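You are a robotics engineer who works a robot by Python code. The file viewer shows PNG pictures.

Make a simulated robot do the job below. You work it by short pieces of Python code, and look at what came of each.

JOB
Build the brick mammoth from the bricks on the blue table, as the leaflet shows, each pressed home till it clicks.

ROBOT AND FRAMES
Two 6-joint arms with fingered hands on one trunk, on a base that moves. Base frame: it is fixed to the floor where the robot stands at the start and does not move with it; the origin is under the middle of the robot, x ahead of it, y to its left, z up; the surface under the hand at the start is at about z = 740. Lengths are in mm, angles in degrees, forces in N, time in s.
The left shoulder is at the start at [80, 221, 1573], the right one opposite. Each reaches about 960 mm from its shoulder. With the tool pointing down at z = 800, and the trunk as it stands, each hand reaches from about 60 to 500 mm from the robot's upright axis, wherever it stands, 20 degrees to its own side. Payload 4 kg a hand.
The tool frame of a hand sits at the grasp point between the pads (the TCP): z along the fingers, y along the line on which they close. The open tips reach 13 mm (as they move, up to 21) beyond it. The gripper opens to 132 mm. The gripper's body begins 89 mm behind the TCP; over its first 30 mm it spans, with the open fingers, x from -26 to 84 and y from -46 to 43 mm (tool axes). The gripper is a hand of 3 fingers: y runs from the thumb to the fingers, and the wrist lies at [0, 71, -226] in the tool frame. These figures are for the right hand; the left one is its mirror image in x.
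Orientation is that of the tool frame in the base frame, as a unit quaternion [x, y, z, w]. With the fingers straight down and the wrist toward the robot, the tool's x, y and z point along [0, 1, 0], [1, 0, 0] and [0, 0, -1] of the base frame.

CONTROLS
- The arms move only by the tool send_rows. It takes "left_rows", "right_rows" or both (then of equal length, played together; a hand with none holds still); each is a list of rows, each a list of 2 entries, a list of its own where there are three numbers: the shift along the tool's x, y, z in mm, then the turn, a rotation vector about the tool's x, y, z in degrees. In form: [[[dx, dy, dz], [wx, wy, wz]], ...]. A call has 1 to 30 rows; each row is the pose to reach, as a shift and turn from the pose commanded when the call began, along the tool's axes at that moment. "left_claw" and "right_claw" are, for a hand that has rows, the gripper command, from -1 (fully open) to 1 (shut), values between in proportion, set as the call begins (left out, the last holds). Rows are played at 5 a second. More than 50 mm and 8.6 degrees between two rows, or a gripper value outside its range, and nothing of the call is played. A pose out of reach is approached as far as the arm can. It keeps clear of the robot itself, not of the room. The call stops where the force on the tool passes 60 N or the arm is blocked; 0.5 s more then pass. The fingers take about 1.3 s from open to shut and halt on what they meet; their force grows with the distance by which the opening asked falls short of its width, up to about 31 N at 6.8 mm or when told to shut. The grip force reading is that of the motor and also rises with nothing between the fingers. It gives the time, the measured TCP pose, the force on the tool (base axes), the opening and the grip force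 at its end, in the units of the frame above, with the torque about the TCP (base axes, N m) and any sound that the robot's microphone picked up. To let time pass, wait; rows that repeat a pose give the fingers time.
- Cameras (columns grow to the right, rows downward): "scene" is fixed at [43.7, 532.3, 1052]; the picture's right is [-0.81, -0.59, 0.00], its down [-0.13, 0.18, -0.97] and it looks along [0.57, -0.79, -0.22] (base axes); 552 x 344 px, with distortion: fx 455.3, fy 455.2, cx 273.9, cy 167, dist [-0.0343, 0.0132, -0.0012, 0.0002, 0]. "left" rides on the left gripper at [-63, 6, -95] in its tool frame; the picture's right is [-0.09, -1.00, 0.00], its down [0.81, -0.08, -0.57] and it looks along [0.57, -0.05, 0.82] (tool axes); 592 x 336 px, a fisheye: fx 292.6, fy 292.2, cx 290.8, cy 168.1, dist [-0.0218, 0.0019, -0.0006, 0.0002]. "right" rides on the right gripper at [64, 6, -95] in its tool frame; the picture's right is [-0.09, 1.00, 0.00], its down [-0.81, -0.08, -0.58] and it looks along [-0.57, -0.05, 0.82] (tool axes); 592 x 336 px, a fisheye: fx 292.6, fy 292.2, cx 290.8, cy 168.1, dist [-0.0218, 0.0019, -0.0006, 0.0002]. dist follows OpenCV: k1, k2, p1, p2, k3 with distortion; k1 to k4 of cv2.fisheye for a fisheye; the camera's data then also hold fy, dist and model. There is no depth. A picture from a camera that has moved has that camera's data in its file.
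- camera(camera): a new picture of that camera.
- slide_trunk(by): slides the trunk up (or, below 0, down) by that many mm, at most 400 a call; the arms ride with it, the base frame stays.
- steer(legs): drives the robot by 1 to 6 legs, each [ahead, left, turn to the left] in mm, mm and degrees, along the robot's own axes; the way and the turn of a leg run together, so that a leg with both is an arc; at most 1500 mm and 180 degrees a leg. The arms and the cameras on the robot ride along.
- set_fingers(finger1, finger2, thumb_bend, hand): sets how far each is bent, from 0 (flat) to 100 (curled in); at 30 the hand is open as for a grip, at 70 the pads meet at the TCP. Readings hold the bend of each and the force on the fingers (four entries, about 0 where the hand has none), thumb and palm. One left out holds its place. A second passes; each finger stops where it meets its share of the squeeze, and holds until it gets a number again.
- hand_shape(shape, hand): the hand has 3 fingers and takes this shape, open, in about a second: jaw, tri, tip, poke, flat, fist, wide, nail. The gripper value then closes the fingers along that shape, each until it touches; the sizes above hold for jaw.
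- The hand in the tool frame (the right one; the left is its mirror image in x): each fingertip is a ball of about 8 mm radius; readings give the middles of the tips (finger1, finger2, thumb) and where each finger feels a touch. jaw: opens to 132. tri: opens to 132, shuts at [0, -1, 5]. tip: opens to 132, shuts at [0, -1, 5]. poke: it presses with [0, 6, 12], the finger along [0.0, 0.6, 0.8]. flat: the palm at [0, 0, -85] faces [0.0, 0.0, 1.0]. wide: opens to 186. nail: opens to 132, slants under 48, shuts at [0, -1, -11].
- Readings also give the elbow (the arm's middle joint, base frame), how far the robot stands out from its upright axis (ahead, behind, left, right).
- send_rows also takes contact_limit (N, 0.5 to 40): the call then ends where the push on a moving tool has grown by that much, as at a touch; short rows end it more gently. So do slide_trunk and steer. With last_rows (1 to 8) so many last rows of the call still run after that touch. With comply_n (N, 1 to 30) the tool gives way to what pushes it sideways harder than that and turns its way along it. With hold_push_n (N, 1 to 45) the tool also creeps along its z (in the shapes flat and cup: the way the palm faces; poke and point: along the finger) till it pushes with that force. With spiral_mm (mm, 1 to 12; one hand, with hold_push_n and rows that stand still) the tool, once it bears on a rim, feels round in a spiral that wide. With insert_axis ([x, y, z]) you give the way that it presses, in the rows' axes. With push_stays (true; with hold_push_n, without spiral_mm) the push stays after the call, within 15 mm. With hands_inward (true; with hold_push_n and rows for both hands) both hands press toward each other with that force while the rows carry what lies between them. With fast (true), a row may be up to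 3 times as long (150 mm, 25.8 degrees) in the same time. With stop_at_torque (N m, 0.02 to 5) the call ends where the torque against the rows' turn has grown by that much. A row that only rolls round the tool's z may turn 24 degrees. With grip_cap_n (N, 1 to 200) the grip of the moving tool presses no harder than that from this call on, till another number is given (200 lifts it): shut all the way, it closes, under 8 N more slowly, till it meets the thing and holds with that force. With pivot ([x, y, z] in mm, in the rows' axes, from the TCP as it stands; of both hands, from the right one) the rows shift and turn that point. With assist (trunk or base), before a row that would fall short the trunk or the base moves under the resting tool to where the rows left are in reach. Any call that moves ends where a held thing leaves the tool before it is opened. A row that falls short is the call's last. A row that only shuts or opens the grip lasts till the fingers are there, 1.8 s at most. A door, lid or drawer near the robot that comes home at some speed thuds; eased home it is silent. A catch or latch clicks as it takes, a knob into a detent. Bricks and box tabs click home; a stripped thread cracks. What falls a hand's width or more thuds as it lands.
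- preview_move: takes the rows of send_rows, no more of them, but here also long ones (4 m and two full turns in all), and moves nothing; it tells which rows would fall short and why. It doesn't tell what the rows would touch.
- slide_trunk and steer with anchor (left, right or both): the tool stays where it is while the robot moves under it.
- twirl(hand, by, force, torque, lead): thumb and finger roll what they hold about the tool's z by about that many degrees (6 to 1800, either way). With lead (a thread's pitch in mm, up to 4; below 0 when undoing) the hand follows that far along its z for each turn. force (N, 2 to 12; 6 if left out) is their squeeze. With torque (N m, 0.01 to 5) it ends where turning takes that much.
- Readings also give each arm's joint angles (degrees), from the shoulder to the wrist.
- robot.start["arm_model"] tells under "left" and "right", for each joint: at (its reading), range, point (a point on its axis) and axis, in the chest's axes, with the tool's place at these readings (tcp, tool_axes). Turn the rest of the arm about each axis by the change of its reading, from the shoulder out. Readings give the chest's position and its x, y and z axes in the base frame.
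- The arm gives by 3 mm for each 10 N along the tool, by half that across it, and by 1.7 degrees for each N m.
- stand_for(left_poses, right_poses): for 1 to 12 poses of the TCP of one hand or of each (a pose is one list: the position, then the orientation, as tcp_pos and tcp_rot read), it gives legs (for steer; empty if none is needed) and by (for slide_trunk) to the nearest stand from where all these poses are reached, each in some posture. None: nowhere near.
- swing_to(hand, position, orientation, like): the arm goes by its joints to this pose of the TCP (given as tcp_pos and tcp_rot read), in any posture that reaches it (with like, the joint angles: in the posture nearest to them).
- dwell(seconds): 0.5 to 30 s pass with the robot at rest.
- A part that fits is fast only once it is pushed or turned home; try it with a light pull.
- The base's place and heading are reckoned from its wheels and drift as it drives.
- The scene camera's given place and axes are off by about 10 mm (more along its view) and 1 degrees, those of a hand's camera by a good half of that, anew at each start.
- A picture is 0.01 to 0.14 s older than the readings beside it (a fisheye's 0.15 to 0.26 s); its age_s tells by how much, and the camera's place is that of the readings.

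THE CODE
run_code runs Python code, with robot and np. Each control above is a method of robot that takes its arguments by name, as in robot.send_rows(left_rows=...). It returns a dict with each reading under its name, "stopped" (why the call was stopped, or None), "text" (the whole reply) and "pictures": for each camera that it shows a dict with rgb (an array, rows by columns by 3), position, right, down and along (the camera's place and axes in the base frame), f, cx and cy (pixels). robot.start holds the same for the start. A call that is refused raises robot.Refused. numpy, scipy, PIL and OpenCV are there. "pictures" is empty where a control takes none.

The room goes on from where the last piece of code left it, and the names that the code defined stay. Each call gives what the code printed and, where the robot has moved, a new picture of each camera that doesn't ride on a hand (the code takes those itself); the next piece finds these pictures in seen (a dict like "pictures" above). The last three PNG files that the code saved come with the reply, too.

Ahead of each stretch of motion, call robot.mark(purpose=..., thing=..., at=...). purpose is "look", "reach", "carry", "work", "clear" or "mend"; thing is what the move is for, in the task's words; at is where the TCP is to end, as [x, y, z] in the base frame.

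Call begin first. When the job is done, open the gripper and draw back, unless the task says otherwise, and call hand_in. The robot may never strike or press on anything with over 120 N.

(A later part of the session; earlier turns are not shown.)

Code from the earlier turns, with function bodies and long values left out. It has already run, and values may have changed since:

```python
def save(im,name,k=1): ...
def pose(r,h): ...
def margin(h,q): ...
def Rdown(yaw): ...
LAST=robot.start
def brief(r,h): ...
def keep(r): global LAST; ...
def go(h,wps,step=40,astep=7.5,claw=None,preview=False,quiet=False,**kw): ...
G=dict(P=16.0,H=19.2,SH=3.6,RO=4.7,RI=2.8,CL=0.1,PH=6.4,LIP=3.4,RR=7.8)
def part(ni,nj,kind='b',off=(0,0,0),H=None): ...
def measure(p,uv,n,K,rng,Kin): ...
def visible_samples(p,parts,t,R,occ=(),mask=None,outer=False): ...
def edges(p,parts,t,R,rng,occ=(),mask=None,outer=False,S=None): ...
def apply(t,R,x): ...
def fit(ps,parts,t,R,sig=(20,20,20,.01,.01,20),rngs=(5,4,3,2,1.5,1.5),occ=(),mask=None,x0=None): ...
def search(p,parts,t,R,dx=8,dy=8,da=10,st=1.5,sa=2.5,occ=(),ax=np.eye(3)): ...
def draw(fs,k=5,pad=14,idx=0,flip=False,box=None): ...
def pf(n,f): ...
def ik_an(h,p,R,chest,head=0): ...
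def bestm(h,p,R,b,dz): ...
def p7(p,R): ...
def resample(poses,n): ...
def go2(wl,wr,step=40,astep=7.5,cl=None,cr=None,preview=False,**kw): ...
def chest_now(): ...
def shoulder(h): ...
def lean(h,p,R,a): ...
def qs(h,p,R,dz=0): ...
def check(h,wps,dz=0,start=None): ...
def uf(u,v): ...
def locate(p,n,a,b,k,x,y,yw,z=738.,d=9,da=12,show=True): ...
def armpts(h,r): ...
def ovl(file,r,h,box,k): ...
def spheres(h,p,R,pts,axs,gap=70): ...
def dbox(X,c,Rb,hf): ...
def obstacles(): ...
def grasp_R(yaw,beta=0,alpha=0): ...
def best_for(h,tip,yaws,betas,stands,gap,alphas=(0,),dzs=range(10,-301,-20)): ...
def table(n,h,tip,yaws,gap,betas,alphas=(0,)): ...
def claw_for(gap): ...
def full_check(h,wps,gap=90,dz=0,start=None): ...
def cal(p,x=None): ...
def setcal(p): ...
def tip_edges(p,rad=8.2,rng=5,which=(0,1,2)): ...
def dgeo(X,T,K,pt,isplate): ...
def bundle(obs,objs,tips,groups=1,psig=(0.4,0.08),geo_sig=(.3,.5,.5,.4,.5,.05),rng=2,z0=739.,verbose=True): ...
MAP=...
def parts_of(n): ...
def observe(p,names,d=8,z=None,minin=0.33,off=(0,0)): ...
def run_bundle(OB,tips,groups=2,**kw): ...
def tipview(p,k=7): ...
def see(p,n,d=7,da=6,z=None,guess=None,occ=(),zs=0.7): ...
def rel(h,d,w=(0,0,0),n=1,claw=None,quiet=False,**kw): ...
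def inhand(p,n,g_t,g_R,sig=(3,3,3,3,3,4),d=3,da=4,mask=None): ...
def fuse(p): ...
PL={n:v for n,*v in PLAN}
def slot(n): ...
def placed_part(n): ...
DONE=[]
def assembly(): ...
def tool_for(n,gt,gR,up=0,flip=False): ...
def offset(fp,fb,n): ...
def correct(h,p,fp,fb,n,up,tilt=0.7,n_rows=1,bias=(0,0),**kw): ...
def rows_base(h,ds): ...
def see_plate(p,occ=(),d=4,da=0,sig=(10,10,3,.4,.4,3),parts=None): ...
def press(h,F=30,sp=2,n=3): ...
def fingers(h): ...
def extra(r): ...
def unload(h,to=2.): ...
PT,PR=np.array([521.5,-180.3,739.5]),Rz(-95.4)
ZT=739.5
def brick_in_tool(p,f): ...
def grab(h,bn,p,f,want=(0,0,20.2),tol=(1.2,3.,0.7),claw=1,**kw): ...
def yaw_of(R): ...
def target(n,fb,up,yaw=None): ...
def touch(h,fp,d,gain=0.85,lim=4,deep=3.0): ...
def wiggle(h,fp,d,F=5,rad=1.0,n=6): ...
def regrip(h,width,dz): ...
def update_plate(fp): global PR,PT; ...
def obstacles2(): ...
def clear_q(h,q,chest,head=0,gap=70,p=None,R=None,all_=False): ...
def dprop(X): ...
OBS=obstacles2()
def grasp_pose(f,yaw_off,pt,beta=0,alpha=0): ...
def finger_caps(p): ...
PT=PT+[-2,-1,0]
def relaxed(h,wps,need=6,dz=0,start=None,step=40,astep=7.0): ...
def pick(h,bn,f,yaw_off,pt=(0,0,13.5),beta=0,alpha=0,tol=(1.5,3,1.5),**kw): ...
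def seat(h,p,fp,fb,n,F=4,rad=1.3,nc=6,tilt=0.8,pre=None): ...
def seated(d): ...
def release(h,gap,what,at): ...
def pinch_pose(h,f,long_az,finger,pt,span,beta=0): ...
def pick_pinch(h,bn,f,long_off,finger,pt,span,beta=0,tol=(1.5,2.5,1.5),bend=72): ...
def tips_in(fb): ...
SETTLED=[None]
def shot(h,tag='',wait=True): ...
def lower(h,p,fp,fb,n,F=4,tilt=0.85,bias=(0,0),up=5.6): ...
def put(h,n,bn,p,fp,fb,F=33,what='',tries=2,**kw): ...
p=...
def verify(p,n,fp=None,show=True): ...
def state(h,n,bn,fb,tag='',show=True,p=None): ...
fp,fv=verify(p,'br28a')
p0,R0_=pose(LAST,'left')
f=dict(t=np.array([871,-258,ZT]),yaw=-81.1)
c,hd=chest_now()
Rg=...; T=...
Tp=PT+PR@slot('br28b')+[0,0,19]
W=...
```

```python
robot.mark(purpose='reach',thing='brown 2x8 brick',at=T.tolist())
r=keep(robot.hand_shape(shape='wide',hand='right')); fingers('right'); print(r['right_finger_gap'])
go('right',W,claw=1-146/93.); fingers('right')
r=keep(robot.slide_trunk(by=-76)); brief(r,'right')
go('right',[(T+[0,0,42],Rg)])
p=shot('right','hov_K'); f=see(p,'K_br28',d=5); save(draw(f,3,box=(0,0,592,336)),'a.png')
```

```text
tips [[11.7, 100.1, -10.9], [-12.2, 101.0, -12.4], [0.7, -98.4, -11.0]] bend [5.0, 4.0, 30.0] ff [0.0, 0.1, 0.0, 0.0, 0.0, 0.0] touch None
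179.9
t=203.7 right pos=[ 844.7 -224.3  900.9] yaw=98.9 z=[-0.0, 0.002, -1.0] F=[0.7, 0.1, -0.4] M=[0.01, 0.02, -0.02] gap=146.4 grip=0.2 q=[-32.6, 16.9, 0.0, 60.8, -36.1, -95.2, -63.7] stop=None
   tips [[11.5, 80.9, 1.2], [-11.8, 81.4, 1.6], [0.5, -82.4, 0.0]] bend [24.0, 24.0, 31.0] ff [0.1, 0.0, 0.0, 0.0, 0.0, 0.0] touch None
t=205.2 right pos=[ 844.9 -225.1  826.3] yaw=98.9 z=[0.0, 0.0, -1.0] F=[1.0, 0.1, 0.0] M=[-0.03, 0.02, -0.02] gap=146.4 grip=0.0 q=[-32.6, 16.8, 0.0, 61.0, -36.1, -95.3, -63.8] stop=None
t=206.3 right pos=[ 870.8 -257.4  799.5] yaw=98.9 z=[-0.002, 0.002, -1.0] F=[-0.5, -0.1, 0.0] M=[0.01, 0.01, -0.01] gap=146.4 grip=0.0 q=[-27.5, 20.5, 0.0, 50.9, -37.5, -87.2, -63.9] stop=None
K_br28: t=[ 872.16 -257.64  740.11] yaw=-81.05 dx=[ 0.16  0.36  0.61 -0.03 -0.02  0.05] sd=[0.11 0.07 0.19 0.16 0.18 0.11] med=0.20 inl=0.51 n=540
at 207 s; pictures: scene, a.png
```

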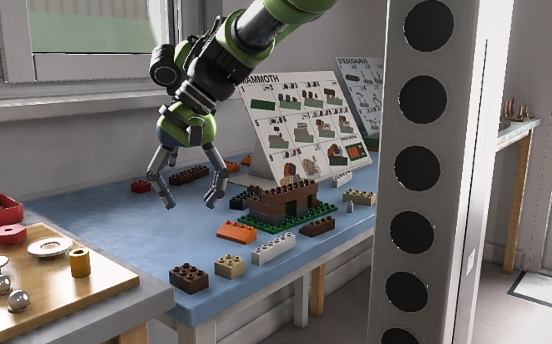

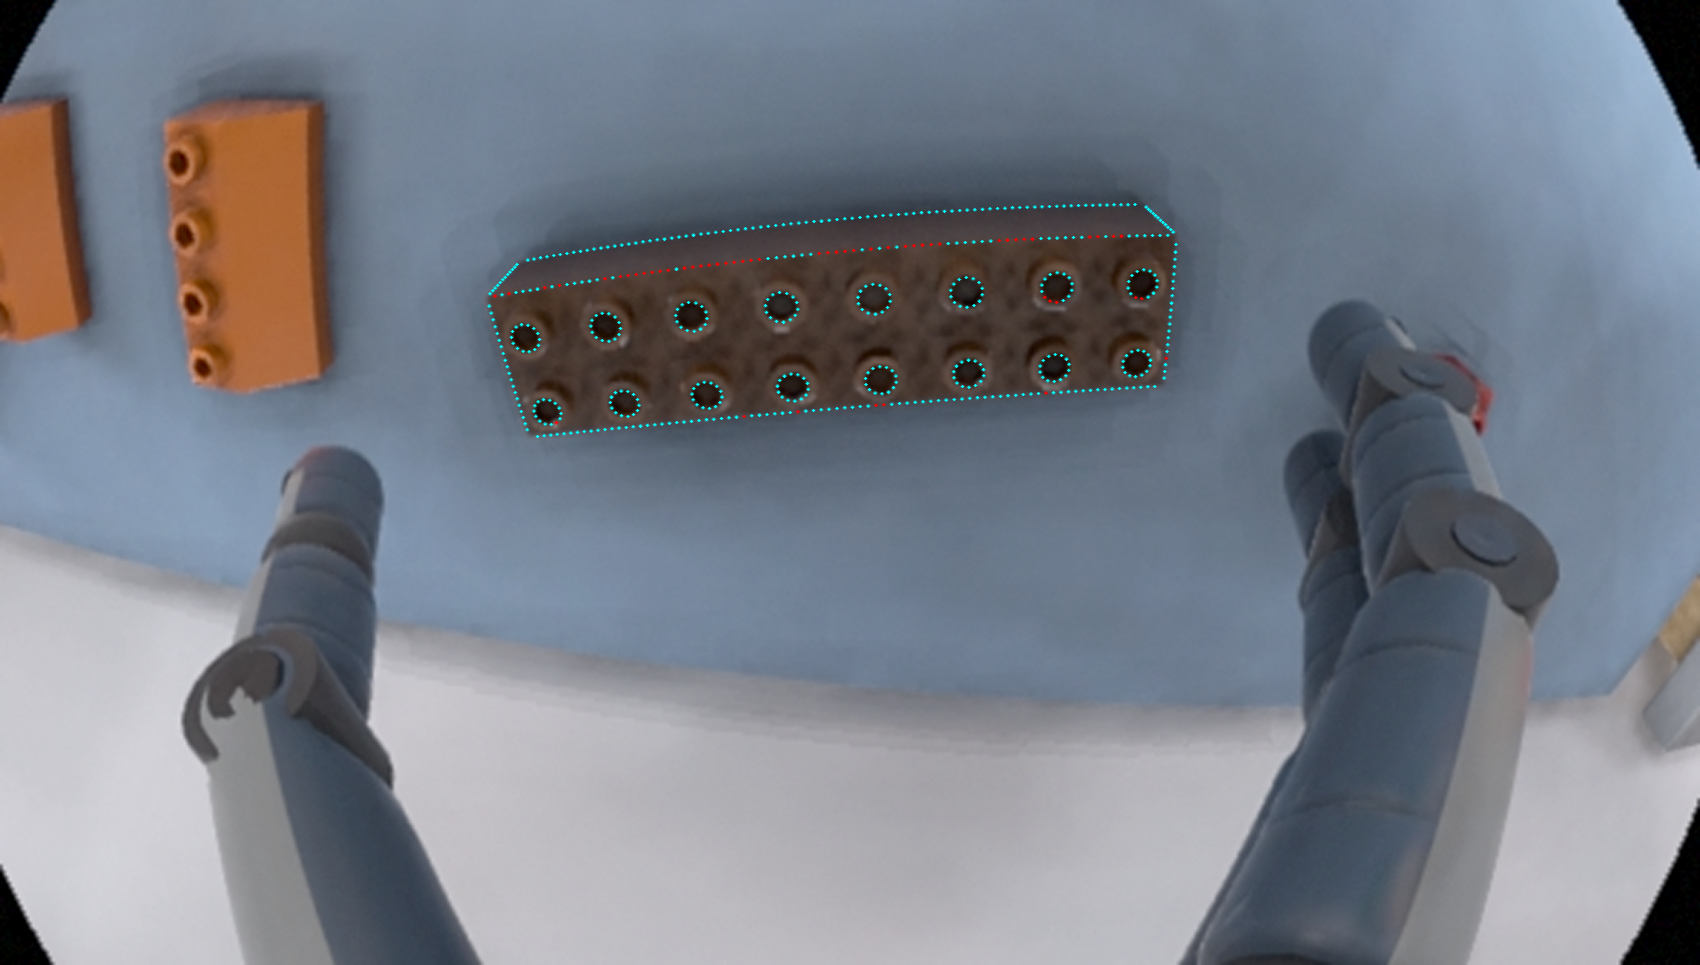

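```python
fb=pick('right','K_br28',f,180,pt=(0,0.6,14.5),tol=(1.0,3,1.0)); tips_in(fb)
save(draw(fb,3,box=(0,0,592,336)),'b.png')
```

```text
t=207.9 right pos=[ 868.7 -257.5  758.3] yaw=98.9 z=[0.0, 0.0, -1.0] F=[-0.4, -0.1, 0.2] M=[-0.01, 0.04, 0.02] gap=146.4 grip=0.0 q=[-27.7, 26.3, 0.0, 33.4, -38.4, -78.1, -56.5] stop=None
K_br28: t=[ 872.93 -258.26  739.57] yaw=-81.07 dx=[-0.23  0.38  0.07 -0.03 -0.05 -0.02] sd=[0.1  0.06 0.12 0.13 0.16 0.11] med=0.22 inl=0.54 n=522
want [ 0.6  0.  19.5]
brick in tool [-2.41 -0.31 18.1 ]
t=209.8 right pos=[ 872.4 -257.5  760.1] yaw=98.9 z=[0.0, 0.0, -1.0] F=[0.2, -0.1, -0.5] M=[0.0, 0.0, 0.02] gap=146.4 grip=0.2 q=[-27.5, 26.6, 0.0, 33.2, -38.4, -78.0, -56.7] stop=None
t=211.3 right pos=[ 872.2 -257.7  760.4] yaw=98.9 z=[0.0, 0.0, -1.0] F=[0.7, -0.7, 1.4] M=[-0.07, 0.0, 0.04] gap=122.0 grip=31.2 q=[-27.5, 26.6, 0.0, 33.2, -38.5, -78.1, -56.7] stop=None
   tips [[12.3, 72.0, 5.0], [-12.0, 70.8, 4.5], [-0.4, -67.1, 5.6]] bend [32.0, 32.0, 34.0] ff [13.1, 16.1, 0.0, 0.1, 29.2, 0.0] touch [[11.8, 65.6, 1.8], [-11.6, 66.1, 1.6], [-0.3, -60.9, 1.6]]
in hand K_br28: t=[ 0.06  2.03 19.72] tilt=[-0.61 -0.47] yaw=-81.26 sd=[0.13 0.07 0.15 0.2  0.29 0.14] med=0.25 inl=0.51 n=499
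tips in brick [[-69.6, -11.6, 14.2], [-68.9, 11.9, 14.6], [69.1, 0.4, 16.2]]
at 212 s; pictures: scene, b.png
```

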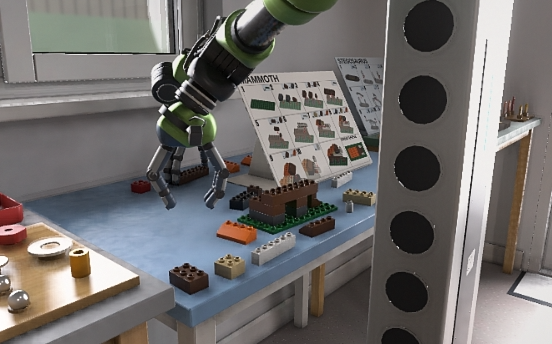

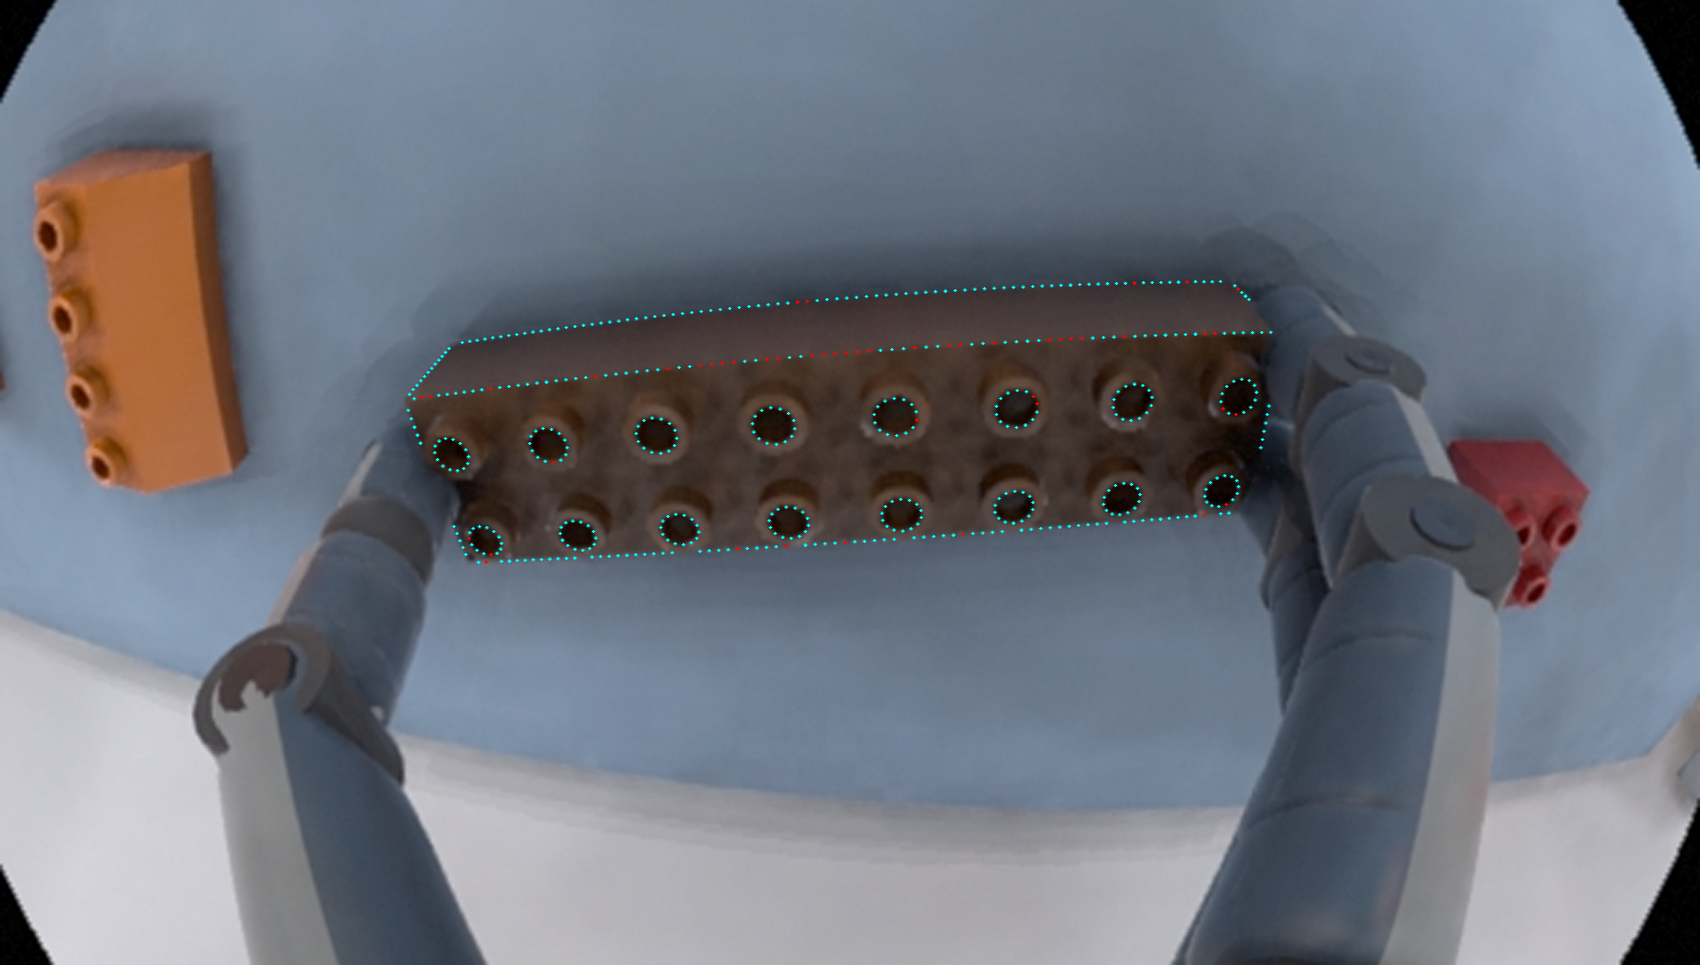

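```python
import inspect
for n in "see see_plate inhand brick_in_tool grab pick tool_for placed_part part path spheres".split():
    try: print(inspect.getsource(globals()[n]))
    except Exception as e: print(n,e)
print(OBS); print(LAST['text'])
s=shot('scene'); save(s['rgb'],'s.png',2)
```

```text
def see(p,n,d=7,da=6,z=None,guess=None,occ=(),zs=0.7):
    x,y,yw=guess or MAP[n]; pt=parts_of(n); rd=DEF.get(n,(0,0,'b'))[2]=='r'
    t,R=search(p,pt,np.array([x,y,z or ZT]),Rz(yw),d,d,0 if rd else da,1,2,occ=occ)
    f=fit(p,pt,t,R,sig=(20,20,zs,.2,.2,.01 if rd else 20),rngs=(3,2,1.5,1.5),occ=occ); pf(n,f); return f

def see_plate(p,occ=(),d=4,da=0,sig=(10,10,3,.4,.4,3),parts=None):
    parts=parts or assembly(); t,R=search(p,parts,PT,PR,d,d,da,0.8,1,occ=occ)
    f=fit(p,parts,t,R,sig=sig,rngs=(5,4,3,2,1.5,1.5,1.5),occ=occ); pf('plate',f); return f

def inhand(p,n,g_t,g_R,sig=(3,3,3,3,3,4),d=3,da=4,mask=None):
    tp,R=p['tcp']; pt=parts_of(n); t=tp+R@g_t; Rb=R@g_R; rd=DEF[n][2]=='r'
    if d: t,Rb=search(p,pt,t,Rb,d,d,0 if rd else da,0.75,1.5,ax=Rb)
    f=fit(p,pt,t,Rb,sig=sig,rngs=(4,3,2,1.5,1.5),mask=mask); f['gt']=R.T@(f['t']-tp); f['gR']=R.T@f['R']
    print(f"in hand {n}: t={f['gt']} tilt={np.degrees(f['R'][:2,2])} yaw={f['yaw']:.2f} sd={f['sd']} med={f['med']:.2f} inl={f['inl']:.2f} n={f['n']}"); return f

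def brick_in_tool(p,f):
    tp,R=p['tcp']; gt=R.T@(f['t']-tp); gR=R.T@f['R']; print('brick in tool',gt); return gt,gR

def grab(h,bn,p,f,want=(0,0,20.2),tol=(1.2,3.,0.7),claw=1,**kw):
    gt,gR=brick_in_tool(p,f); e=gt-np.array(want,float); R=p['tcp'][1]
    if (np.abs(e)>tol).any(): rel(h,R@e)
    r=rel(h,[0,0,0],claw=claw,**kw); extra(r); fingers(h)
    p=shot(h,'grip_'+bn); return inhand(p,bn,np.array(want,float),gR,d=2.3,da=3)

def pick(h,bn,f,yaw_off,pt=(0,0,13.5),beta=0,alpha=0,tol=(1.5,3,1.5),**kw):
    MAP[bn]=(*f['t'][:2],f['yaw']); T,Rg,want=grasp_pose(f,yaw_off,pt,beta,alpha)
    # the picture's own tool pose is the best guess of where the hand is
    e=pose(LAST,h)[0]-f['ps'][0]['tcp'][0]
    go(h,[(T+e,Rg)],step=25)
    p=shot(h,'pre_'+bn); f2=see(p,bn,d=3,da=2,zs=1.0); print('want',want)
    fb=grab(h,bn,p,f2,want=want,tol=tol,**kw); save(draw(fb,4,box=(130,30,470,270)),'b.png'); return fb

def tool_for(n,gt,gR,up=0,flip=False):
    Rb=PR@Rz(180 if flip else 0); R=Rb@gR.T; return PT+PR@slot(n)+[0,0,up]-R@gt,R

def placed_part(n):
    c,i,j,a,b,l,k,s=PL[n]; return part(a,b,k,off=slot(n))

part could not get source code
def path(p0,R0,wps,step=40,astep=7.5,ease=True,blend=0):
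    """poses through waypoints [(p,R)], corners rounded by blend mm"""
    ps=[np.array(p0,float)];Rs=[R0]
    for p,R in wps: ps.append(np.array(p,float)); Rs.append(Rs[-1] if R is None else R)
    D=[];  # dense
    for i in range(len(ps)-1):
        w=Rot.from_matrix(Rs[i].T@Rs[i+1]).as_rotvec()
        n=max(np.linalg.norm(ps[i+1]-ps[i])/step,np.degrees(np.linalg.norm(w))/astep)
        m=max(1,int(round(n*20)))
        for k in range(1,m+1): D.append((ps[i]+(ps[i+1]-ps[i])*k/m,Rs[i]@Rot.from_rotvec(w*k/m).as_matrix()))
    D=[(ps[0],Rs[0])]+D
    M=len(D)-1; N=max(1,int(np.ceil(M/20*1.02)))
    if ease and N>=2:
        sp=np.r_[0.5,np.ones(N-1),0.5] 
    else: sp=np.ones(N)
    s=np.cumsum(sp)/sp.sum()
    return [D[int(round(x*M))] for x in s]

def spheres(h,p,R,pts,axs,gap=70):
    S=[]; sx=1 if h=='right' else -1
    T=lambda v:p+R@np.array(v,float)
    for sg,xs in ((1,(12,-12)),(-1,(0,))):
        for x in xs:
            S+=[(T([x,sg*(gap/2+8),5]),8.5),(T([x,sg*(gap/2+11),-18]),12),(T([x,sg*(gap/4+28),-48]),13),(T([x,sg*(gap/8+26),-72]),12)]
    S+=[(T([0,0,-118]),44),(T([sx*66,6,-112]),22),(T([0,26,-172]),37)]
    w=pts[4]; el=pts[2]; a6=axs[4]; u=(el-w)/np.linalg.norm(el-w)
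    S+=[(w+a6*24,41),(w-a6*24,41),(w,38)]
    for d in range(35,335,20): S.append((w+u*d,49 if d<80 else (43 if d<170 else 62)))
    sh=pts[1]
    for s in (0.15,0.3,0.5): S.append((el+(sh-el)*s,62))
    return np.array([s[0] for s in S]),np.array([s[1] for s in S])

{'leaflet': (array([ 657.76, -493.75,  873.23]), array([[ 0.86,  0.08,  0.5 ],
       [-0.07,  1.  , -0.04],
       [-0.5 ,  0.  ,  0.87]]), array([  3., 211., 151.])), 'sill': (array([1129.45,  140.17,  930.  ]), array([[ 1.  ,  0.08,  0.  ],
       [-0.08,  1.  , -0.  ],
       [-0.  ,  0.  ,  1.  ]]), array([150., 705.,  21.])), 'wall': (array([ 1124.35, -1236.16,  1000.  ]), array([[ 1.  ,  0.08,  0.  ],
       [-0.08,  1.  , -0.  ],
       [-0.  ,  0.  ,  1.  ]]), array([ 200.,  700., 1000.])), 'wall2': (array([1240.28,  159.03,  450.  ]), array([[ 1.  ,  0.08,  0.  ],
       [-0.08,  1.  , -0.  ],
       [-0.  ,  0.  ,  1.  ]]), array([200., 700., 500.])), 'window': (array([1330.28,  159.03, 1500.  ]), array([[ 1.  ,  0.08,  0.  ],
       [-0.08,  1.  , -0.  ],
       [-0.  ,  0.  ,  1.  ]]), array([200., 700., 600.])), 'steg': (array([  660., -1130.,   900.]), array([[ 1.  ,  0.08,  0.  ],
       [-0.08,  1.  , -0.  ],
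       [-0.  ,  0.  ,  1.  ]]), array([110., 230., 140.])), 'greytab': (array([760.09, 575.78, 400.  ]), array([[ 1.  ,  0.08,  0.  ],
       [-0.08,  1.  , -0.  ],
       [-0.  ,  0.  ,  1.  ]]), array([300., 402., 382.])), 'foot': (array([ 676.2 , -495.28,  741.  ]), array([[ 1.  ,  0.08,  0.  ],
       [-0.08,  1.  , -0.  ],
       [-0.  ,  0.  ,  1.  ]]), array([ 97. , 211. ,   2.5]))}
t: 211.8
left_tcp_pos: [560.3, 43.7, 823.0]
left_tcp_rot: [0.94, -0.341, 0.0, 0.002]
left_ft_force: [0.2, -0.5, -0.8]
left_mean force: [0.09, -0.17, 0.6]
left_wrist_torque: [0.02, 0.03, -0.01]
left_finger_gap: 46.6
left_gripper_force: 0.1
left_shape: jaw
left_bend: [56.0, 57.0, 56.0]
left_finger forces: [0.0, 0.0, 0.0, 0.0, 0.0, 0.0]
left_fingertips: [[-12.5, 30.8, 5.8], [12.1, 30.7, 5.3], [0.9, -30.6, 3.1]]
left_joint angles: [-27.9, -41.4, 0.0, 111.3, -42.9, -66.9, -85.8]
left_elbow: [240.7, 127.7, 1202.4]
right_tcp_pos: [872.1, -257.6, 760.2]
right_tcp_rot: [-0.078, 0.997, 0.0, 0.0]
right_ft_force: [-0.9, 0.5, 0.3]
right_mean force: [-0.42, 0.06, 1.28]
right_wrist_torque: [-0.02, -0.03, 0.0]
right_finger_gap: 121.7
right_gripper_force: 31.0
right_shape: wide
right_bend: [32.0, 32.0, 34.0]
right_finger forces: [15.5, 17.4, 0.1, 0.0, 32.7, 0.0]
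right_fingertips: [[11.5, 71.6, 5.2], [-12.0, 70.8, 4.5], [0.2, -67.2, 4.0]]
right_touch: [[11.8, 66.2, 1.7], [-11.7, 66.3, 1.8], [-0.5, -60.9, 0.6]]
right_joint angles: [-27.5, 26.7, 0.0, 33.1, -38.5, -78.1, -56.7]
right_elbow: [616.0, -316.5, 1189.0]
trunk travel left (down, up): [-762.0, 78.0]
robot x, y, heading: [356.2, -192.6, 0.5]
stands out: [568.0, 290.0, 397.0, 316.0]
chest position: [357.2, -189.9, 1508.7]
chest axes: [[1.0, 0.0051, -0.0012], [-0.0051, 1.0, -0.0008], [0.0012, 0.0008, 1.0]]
at 212 s; pictures: s.png
```

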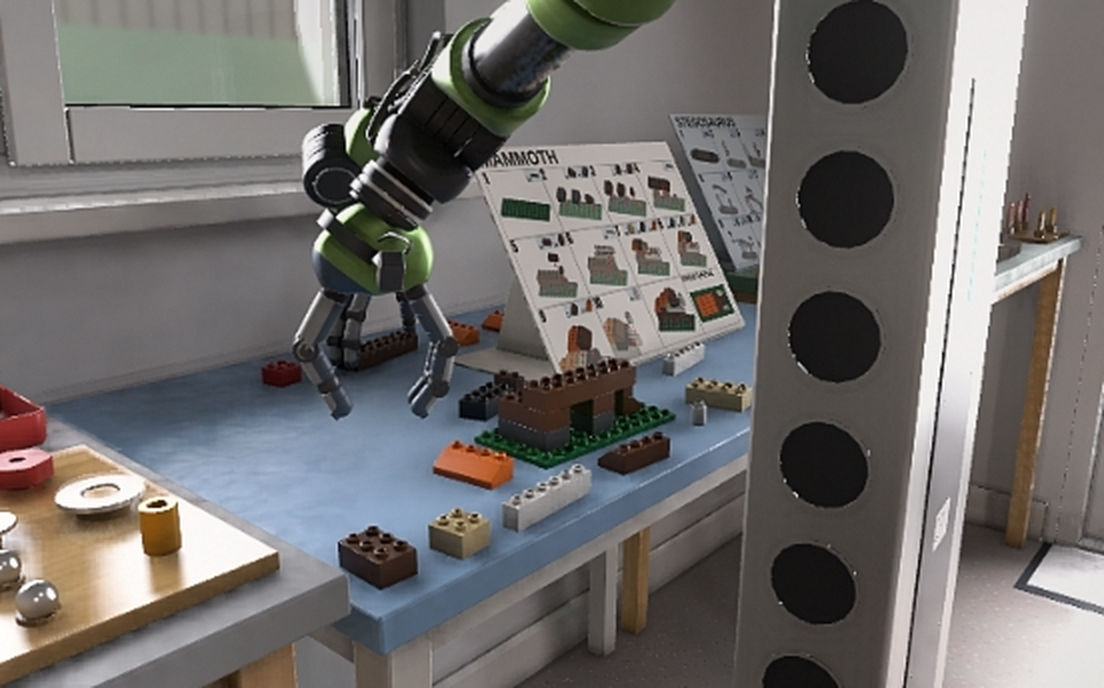

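```python
h='right'
p0,R0=pose(LAST,h); c,hd=chest_now(); q=qs(h,p0,R0)
for dz in (0,25,50,76): print(dz,clear_q(h,q,c+[0,0,dz],hd,128,all_=True))
T,Rt=target('br28b',fb,30,81)
st=(p0+[0,0,76],R0)
wps=[((800,-190,860),R0),((700,-160,860),Rdown(90)),(T+PR@[0,4,12],Rt)]
P=relaxed(h,wps,dz=76,start=st)
full_check(h,P,128,76,st)
for up in (30,20,10,0):
    T_,R_=target('br28b',fb,up,81); print(up,qs(h,T_,R_,76).round(1))
```

```text
0 {'leaflet': (32, 25), 'sill': (35, 12)}
25 {'leaflet': (55, 25), 'sill': (29, 12)}
50 {'sill': (29, 12)}
76 {'leaflet': (55, 13), 'sill': (29, 12)}
target [ 535.71 -172.65  834.03] 81.7
lean [0, 0, 0, 0, 0, 0, 0, 0, 4, 4, 0]
right 34/43si 28/48le 24/64le 19/66le 14/51le 10/38le 8/32le 6/42le 7/61le 5/89le 2/102le | last q [ -68.   -4.    0.   77.   -8. -112.  -14.]
target [ 535.71 -172.65  834.03] 81.7
30 [ -69.    -3.2    0.    73.6   -7.6 -110.   -12.6]
target [ 535.71 -172.65  824.03] 81.7
20 [ -69.    -2.4    0.    70.9   -7.5 -108.1  -12.3]
target [ 535.71 -172.65  814.03] 81.7
10 [ -69.    -1.6    0.    68.    -7.5 -106.2  -12. ]
target [ 535.71 -172.65  804.03] 81.7
0 [ -69.    -0.6    0.    65.    -7.4 -104.1  -11.7]
at 212 s; pictures: none, as the robot has not moved
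```

```python
T,Rt=target('br28b',fb,18,81); T=T+PR@[0,3,0]
robot.mark(purpose='carry',thing='brown 2x8 brick',at=T.tolist())
r=keep(robot.slide_trunk(by=76)); brief(r,h); extra(r)
p0,R0=pose(LAST,h)
P=relaxed(h,[((800,-185,850),R0),((700,-150,850),Rdown(90)),((590,-165,842),Rt),(T,Rt)])
full_check(h,P,128)
```

```text
target [ 535.71 -172.65  822.03] 81.7
t=213.4 right pos=[ 873.8 -258.7  835.3] yaw=98.9 z=[0.0, 0.0, -1.0] F=[0.1, -0.8, 0.5] M=[-0.02, -0.01, 0.02] gap=121.7 grip=30.8 q=[-27.5, 26.8, 0.0, 32.9, -38.4, -77.9, -56.6] stop=None
lean [0, 0, 0, 0, 0, 0, 0, 0, 2, 0, 0]
right 33/42si 30/51le 26/68le 21/73le 16/61le 12/49le 9/39le 7/45le 6/64le 6/81le 7/91le | last q [ -69.   -2.    0.   70.   -8. -108.  -12.]
at 213 s; pictures: scene
```

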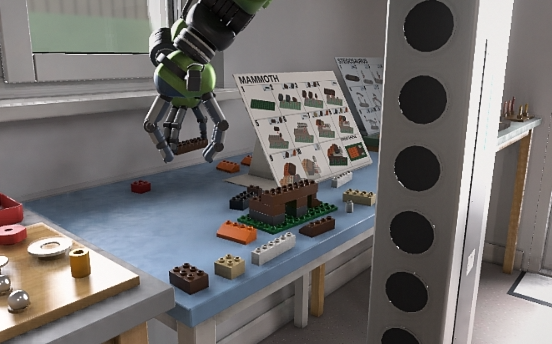

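```python
r=go(h,P,step=45); extra(r)
p,fp,fb,d,w=state(h,'br28b','K_br28',fb); tips_in(fb)
```

```text
t=216.0 right pos=[ 536.6 -173.7  820.9] yaw=81.9 z=[-0.006, -0.004, -1.0] F=[-0.6, 0.3, -0.4] M=[0.0, -0.01, -0.03] gap=121.6 grip=30.8 q=[-70.1, -2.0, 0.0, 70.0, -7.5, -107.7, -11.3] stop=None
in hand K_br28: t=[-0.07  1.97 19.68] tilt=[-0.73  0.06] yaw=-98.32 sd=[0.14 0.08 0.15 0.2  0.32 0.14] med=0.35 inl=0.40 n=505
plate: t=[ 517.33 -185.07  739.55] yaw=-98.52 dx=[-0.14 -0.11  0.05  0.06 -0.1   0.08] sd=[0.07 0.07 0.13 0.07 0.09 0.05] med=0.20 inl=0.48 n=1079
offset i,j,up [ 0.59  0.62 16.29] turn [ 0.65 -0.02  0.2 ]
tips in brick [[-69.7, -11.4, 14.2], [-69.0, 12.1, 14.4], [69.1, 0.2, 16.2]]
at 217 s; pictures: scene, a.png
```

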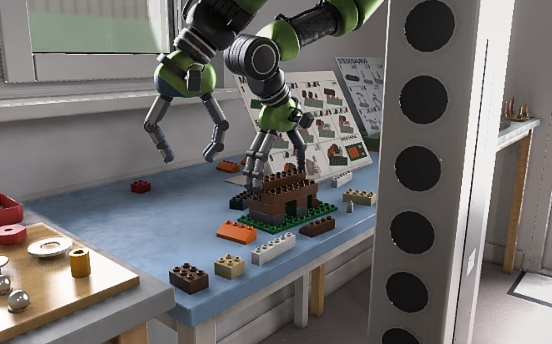

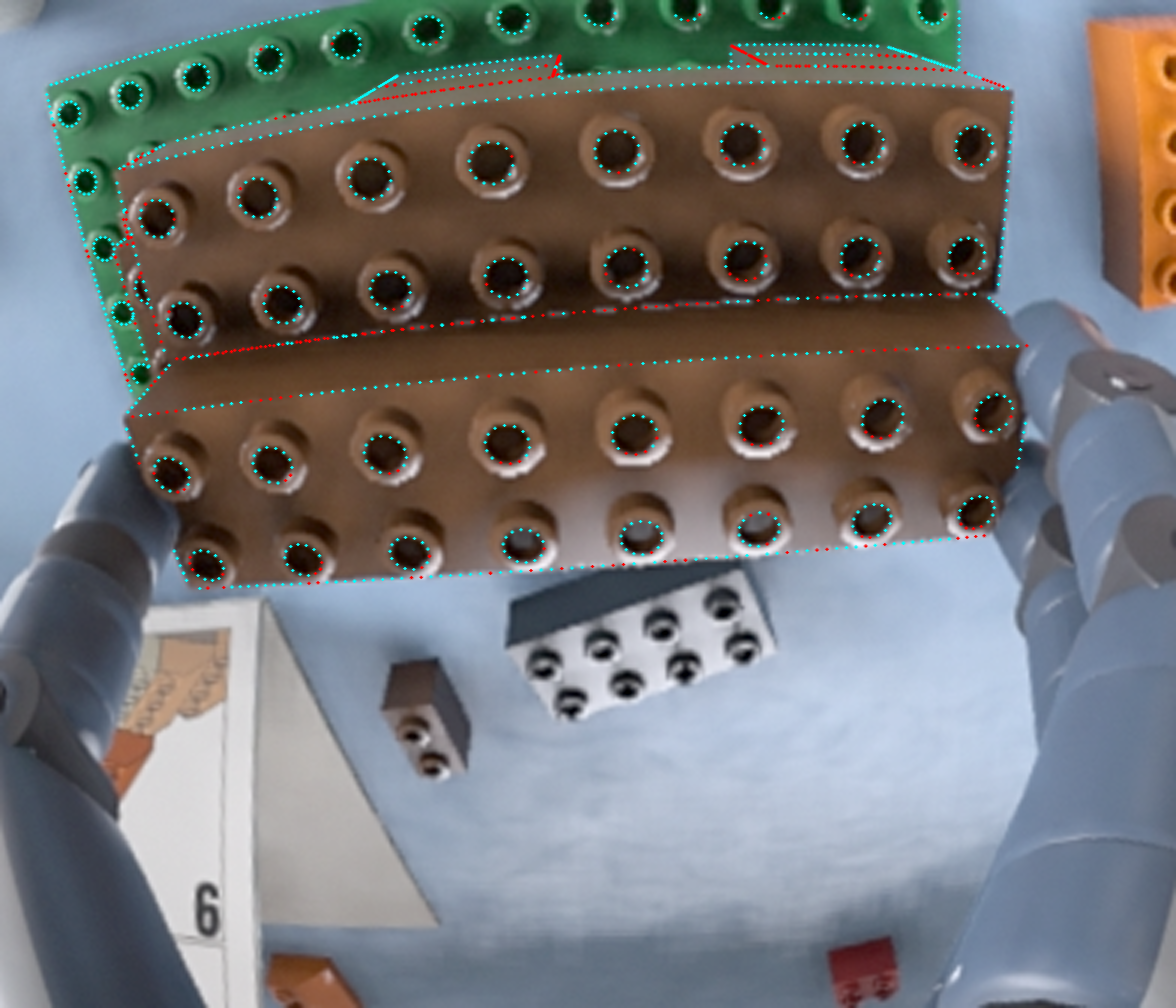

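```python
update_plate(fp)
r=correct(h,p,fp,fb,'br28b',5.5,tilt=0.7,n_rows=3,bias=(0.2,0.7),contact_limit=6); extra(r)
p,fp,fb,d,w=state(h,'br28b','K_br28',fb)
```

```text
offset i,j,up [ 0.59  0.62 16.29] turn [ 0.65 -0.02  0.2 ]
t=218.3 right pos=[ 537.1 -173.7  811. ] yaw=81.9 z=[-0.02, -0.005, -1.0] F=[-0.2, 0.5, -0.6] M=[-0.02, -0.02, -0.01] gap=121.7 grip=30.7 q=[-69.2, -0.8, 0.0, 66.8, -7.3, -105.7, -12.2] stop=None
in hand K_br28: t=[-0.35  1.47 19.77] tilt=[-0.67  0.25] yaw=-98.36 sd=[0.15 0.08 0.15 0.21 0.3  0.14] med=0.29 inl=0.45 n=509
plate: t=[ 516.79 -184.8   739.55] yaw=-98.47 dx=[0.26 0.28 0.05 0.09 0.01 0.05] sd=[0.07 0.06 0.11 0.07 0.08 0.04] med=0.24 inl=0.50 n=1091
offset i,j,up [0.49 2.84 6.17] turn [ 0.72 -0.24  0.12]
at 219 s; pictures: scene, a.png
```

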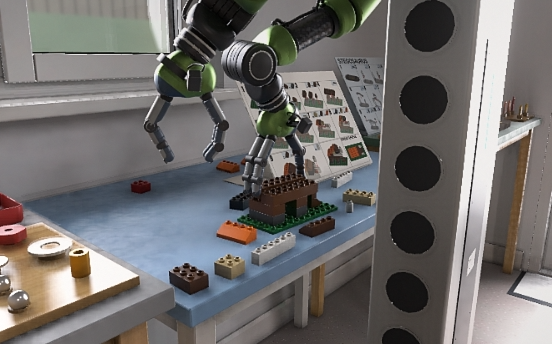

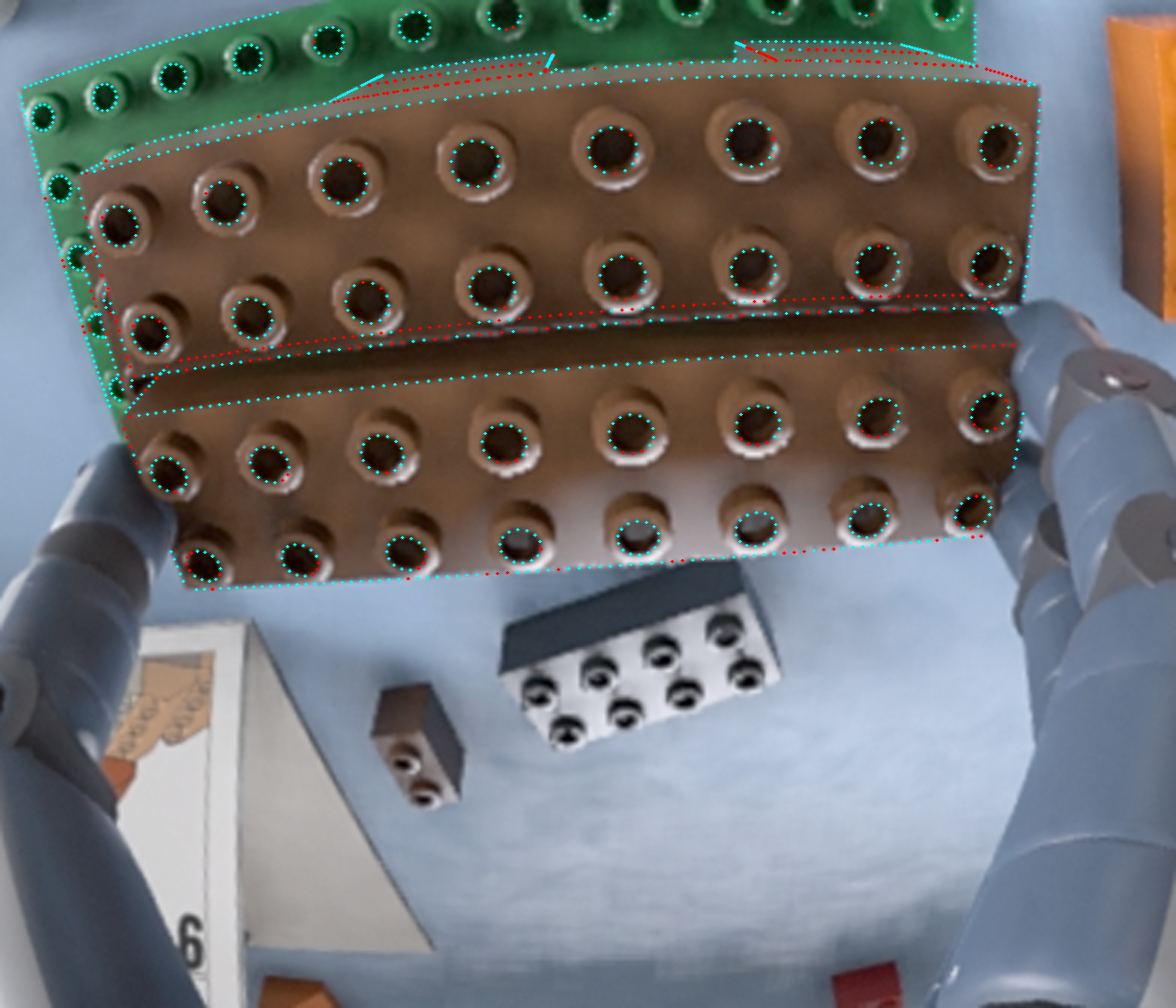

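```python
update_plate(fp)
robot.mark(purpose='work',thing='brown 2x8 brick',at=(pose(LAST,h)[0]-fp['R']@d).tolist())
seat(h,p,fp,fb,'br28b',rad=1.0); SETTLED[0]=LAST
p,fp,fb,d,w=state(h,'br28b','K_br28',fb)
```

```text
offset i,j,up [0.49 2.84 6.17] turn [ 0.72 -0.24  0.12]
t=221.0 right pos=[ 536.9 -172.1  807.3] yaw=81.3 z=[-0.028, 0.006, -1.0] F=[0.3, 1.6, 3.1] M=[0.0, -0.02, 0.0] gap=121.5 grip=30.7 q=[-69.2, -0.6, 0.0, 66.1, -6.5, -104.9, -11.7] stop=None
in hand K_br28: t=[-0.31  1.2  19.61] tilt=[-0.29 -0.21] yaw=-98.92 sd=[0.17 0.08 0.16 0.22 0.33 0.15] med=0.26 inl=0.43 n=509
plate: t=[ 517.66 -184.21  738.98] yaw=-98.96 dx=[ 0.07 -0.22 -0.52  0.03 -0.02 -0.49] sd=[0.06 0.06 0.12 0.07 0.08 0.04] med=0.19 inl=0.52 n=1046
offset i,j,up [-0.07  0.28  3.32] turn [0.24 0.22 0.04]
at 221 s; pictures: scene, a.png
```

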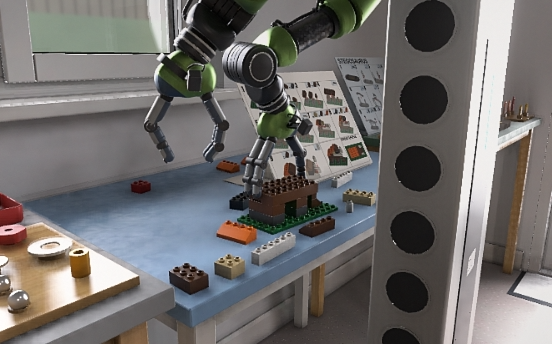

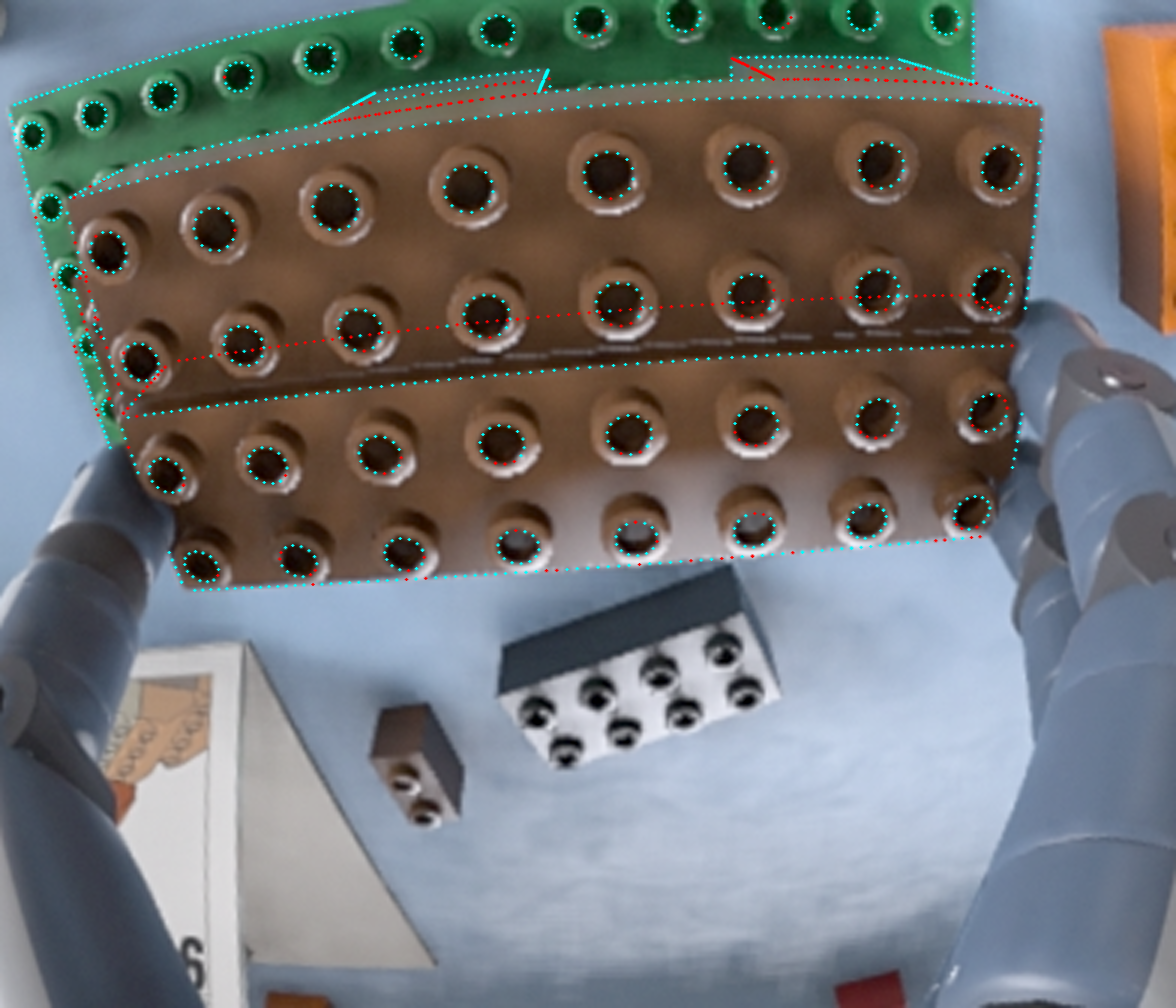

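```python
update_plate(fp)
def press_t(h,F,wv,n=6):
    p_,R=pose(LAST,h); wv=R.T@np.array(wv,float)
    r=keep(robot.send_rows(**{h+'_rows':[[[0,0,0],(wv*min(1,(k+1)/3)).tolist()] for k in range(n)]},hold_push_n=F,insert_axis=(R.T@[0,0,-1.]).tolist())); brief(r,h); extra(r); fingers(h); return r
r=press_t(h,34,PR@[0,-0.9,0]); SETTLED[0]=LAST
p,fp,fb,d,w=state(h,'br28b','K_br28',fb)
```

```text
t=222.4 right pos=[ 536.2 -169.8  801.5] yaw=81.3 z=[-0.026, -0.0, -1.0] F=[-0.3, -4.0, 33.0] M=[0.29, -0.08, 0.01] gap=120.6 grip=30.1 q=[-69.3, 0.5, 0.0, 63.6, -6.6, -103.9, -11.5] stop=None
   > heard: click
   tips [[11.8, 69.7, 6.5], [-12.4, 69.2, 4.6], [0.4, -68.7, 4.7]] bend [33.0, 33.0, 35.0] ff [13.2, 14.3, 0.1, 0.0, 34.2, 0.1] touch [[11.7, 65.4, 0.4], [-12.5, 64.6, 1.8], [0.4, -63.1, -0.9]]
in hand K_br28: t=[-0.2   0.6  18.03] tilt=[-0.45  0.08] yaw=-98.94 sd=[0.18 0.09 0.17 0.23 0.35 0.16] med=0.42 inl=0.35 n=507
in hand K_br28: t=[-0.2   0.6  18.03] tilt=[-0.44  0.08] yaw=-98.94 sd=[0.18 0.09 0.17 0.23 0.35 0.16] med=0.42 inl=0.36 n=507
plate: t=[ 517.02 -183.17  738.95] yaw=-98.94 dx=[ 0.16  0.24 -0.55 -0.03 -0.01  0.02] sd=[0.06 0.06 0.11 0.07 0.08 0.04] med=0.21 inl=0.51 n=1041
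offset i,j,up [-0.08  0.19 -0.04] turn [ 0.44  0.01 -0.  ]
at 222 s; pictures: scene, a.png
```

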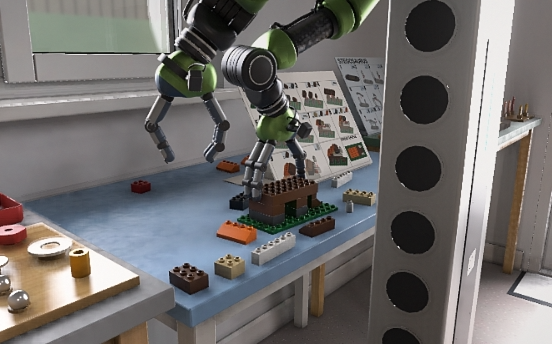

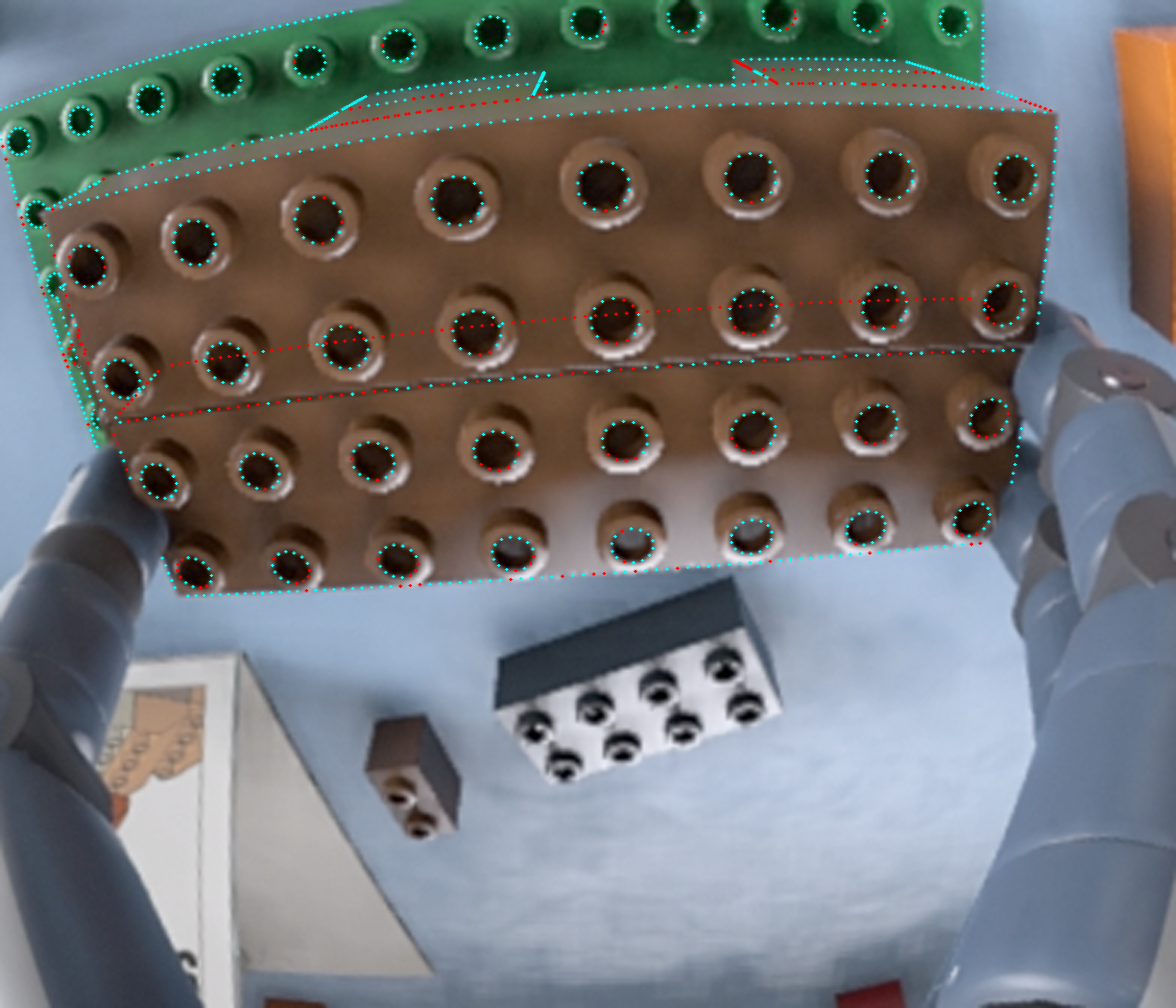

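```python
DONE.append('br28b'); update_plate(fp)
fB=see(p,'B_br12'); fK=see(p,'black')
c,hd=chest_now(); print(c,hd,shoulder('right'),shoulder('left'))
for finger in (0,1):
  for beta in (-20,-15,-10,-5,0,5,10,15):
    import io,contextlib
    with contextlib.redirect_stdout(io.StringIO()):
        T,R,want=pinch_pose('left',fB,180,finger,(0,0,17),42,beta)
    q=qs('left',T,R)
    print(finger,beta,np.round(R[:,2],2),round(yaw_of(R)),None if q is None else (int(margin('left',q)),clear_q('left',q,c,hd,56,all_=True)))
for yw in (5,185):
  for z in (760,800,850):
    q=qs('right',np.array([542,-434,z]),Rdown(yw)); print(yw,z,None if q is None else (q.round(),int(margin('right',q)),clear_q('right',q,c,hd,40,all_=True)))
```

```text
B_br12: t=[ 653.26 -245.41  739.33] yaw=89.83 dx=[ 0.63  0.05 -0.17 -0.02  0.    2.52] sd=[0.77 0.42 0.64 0.2  0.2  0.86] med=0.19 inl=0.68 n=148
black: t=[ 630.59 -177.31  739.15] yaw=11.63 dx=[-0.29  0.18 -0.35  0.01 -0.02  0.02] sd=[0.41 0.12 0.41 0.19 0.19 0.37] med=0.20 inl=0.60 n=315
[ 355.4 -191.9 1584.2] 0.5 [ 432.31 -410.54 1584.8 ] [ 428.46   31.15 1584.4 ]
0 -20 [ 0.    0.34 -0.94] -164 None
0 -15 [ 0.    0.26 -0.97] -164 None
0 -10 [ 0.    0.17 -0.98] -164 (25, {'leaflet': (-25, 12), 'foot': (1, 0), 'prop': (44, 12)})
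0 -5 [ 0.    0.09 -1.  ] -163 (37, {'leaflet': (-16, 12), 'foot': (3, 0), 'prop': (55, 12)})
0 0 [ 0.  0. -1.] -163 (44, {'leaflet': (-7, 12), 'foot': (5, 0)})
0 5 [-0.   -0.09 -1.  ] -163 (45, {'leaflet': (-3, 1), 'foot': (7, 0)})
0 10 [-0.   -0.17 -0.98] -164 (47, {'leaflet': (-1, 1), 'foot': (9, 0)})
0 15 [-0.   -0.26 -0.97] -164 (49, {'leaflet': (0, 1), 'foot': (11, 0)})
1 -20 [ 0.    0.34 -0.94] 164 (33, {'leaflet': (-30, 12), 'foot': (29, 8), 'prop': (35, 12)})
1 -15 [ 0.    0.26 -0.97] 164 (41, {'leaflet': (-24, 12), 'foot': (29, 8), 'prop': (45, 12)})
1 -10 [ 0.    0.17 -0.98] 164 (45, {'leaflet': (-16, 12), 'foot': (29, 8), 'prop': (56, 12)})
1 -5 [ 0.    0.09 -1.  ] 163 (46, {'leaflet': (-6, 12), 'foot': (28, 8)})
1 0 [ 0.  0. -1.] 163 (48, {'leaflet': (3, 12), 'foot': (28, 8)})
1 5 [-0.   -0.09 -1.  ] 163 (51, {'leaflet': (13, 12), 'foot': (28, 8)})
1 10 [-0.   -0.17 -0.98] 164 (53, {'leaflet': (22, 12), 'foot': (29, 8)})
1 15 [-0.   -0.26 -0.97] 164 (56, {'leaflet': (29, 0), 'foot': (29, 8)})
5 760 (array([  6., -17.,   0.,  72.,  -7., -94.,  -9.]), 21, {'leaflet': (7, 4), 'foot': (8, 4), 'prop': (12, 4)})
5 800 (array([   6.,  -22.,    0.,   83.,   -7., -101.,   -9.]), 14, {'leaflet': (27, 4), 'foot': (44, 4), 'prop': (31, 4)})
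5 850 (array([   6.,  -26.,    0.,   95.,   -7., -109.,  -10.]), 5, {'leaflet': (52, 4), 'prop': (56, 4)})
185 760 (array([ 38., -33.,   0.,  79.,  62., -29.,  86.]), 32, {'leaflet': (9, 8), 'foot': (9, 8), 'prop': (13, 8)})
185 800 (array([ 38., -38.,   0.,  90.,  54., -32.,  96.]), 28, {'leaflet': (29, 8), 'foot': (44, 8), 'prop': (33, 8)})
185 850 (array([ 38., -43.,   0., 102.,  46., -37., 106.]), 23, {'leaflet': (54, 8), 'prop': (58, 8)})
at 222 s; pictures: none, as the robot has not moved
```

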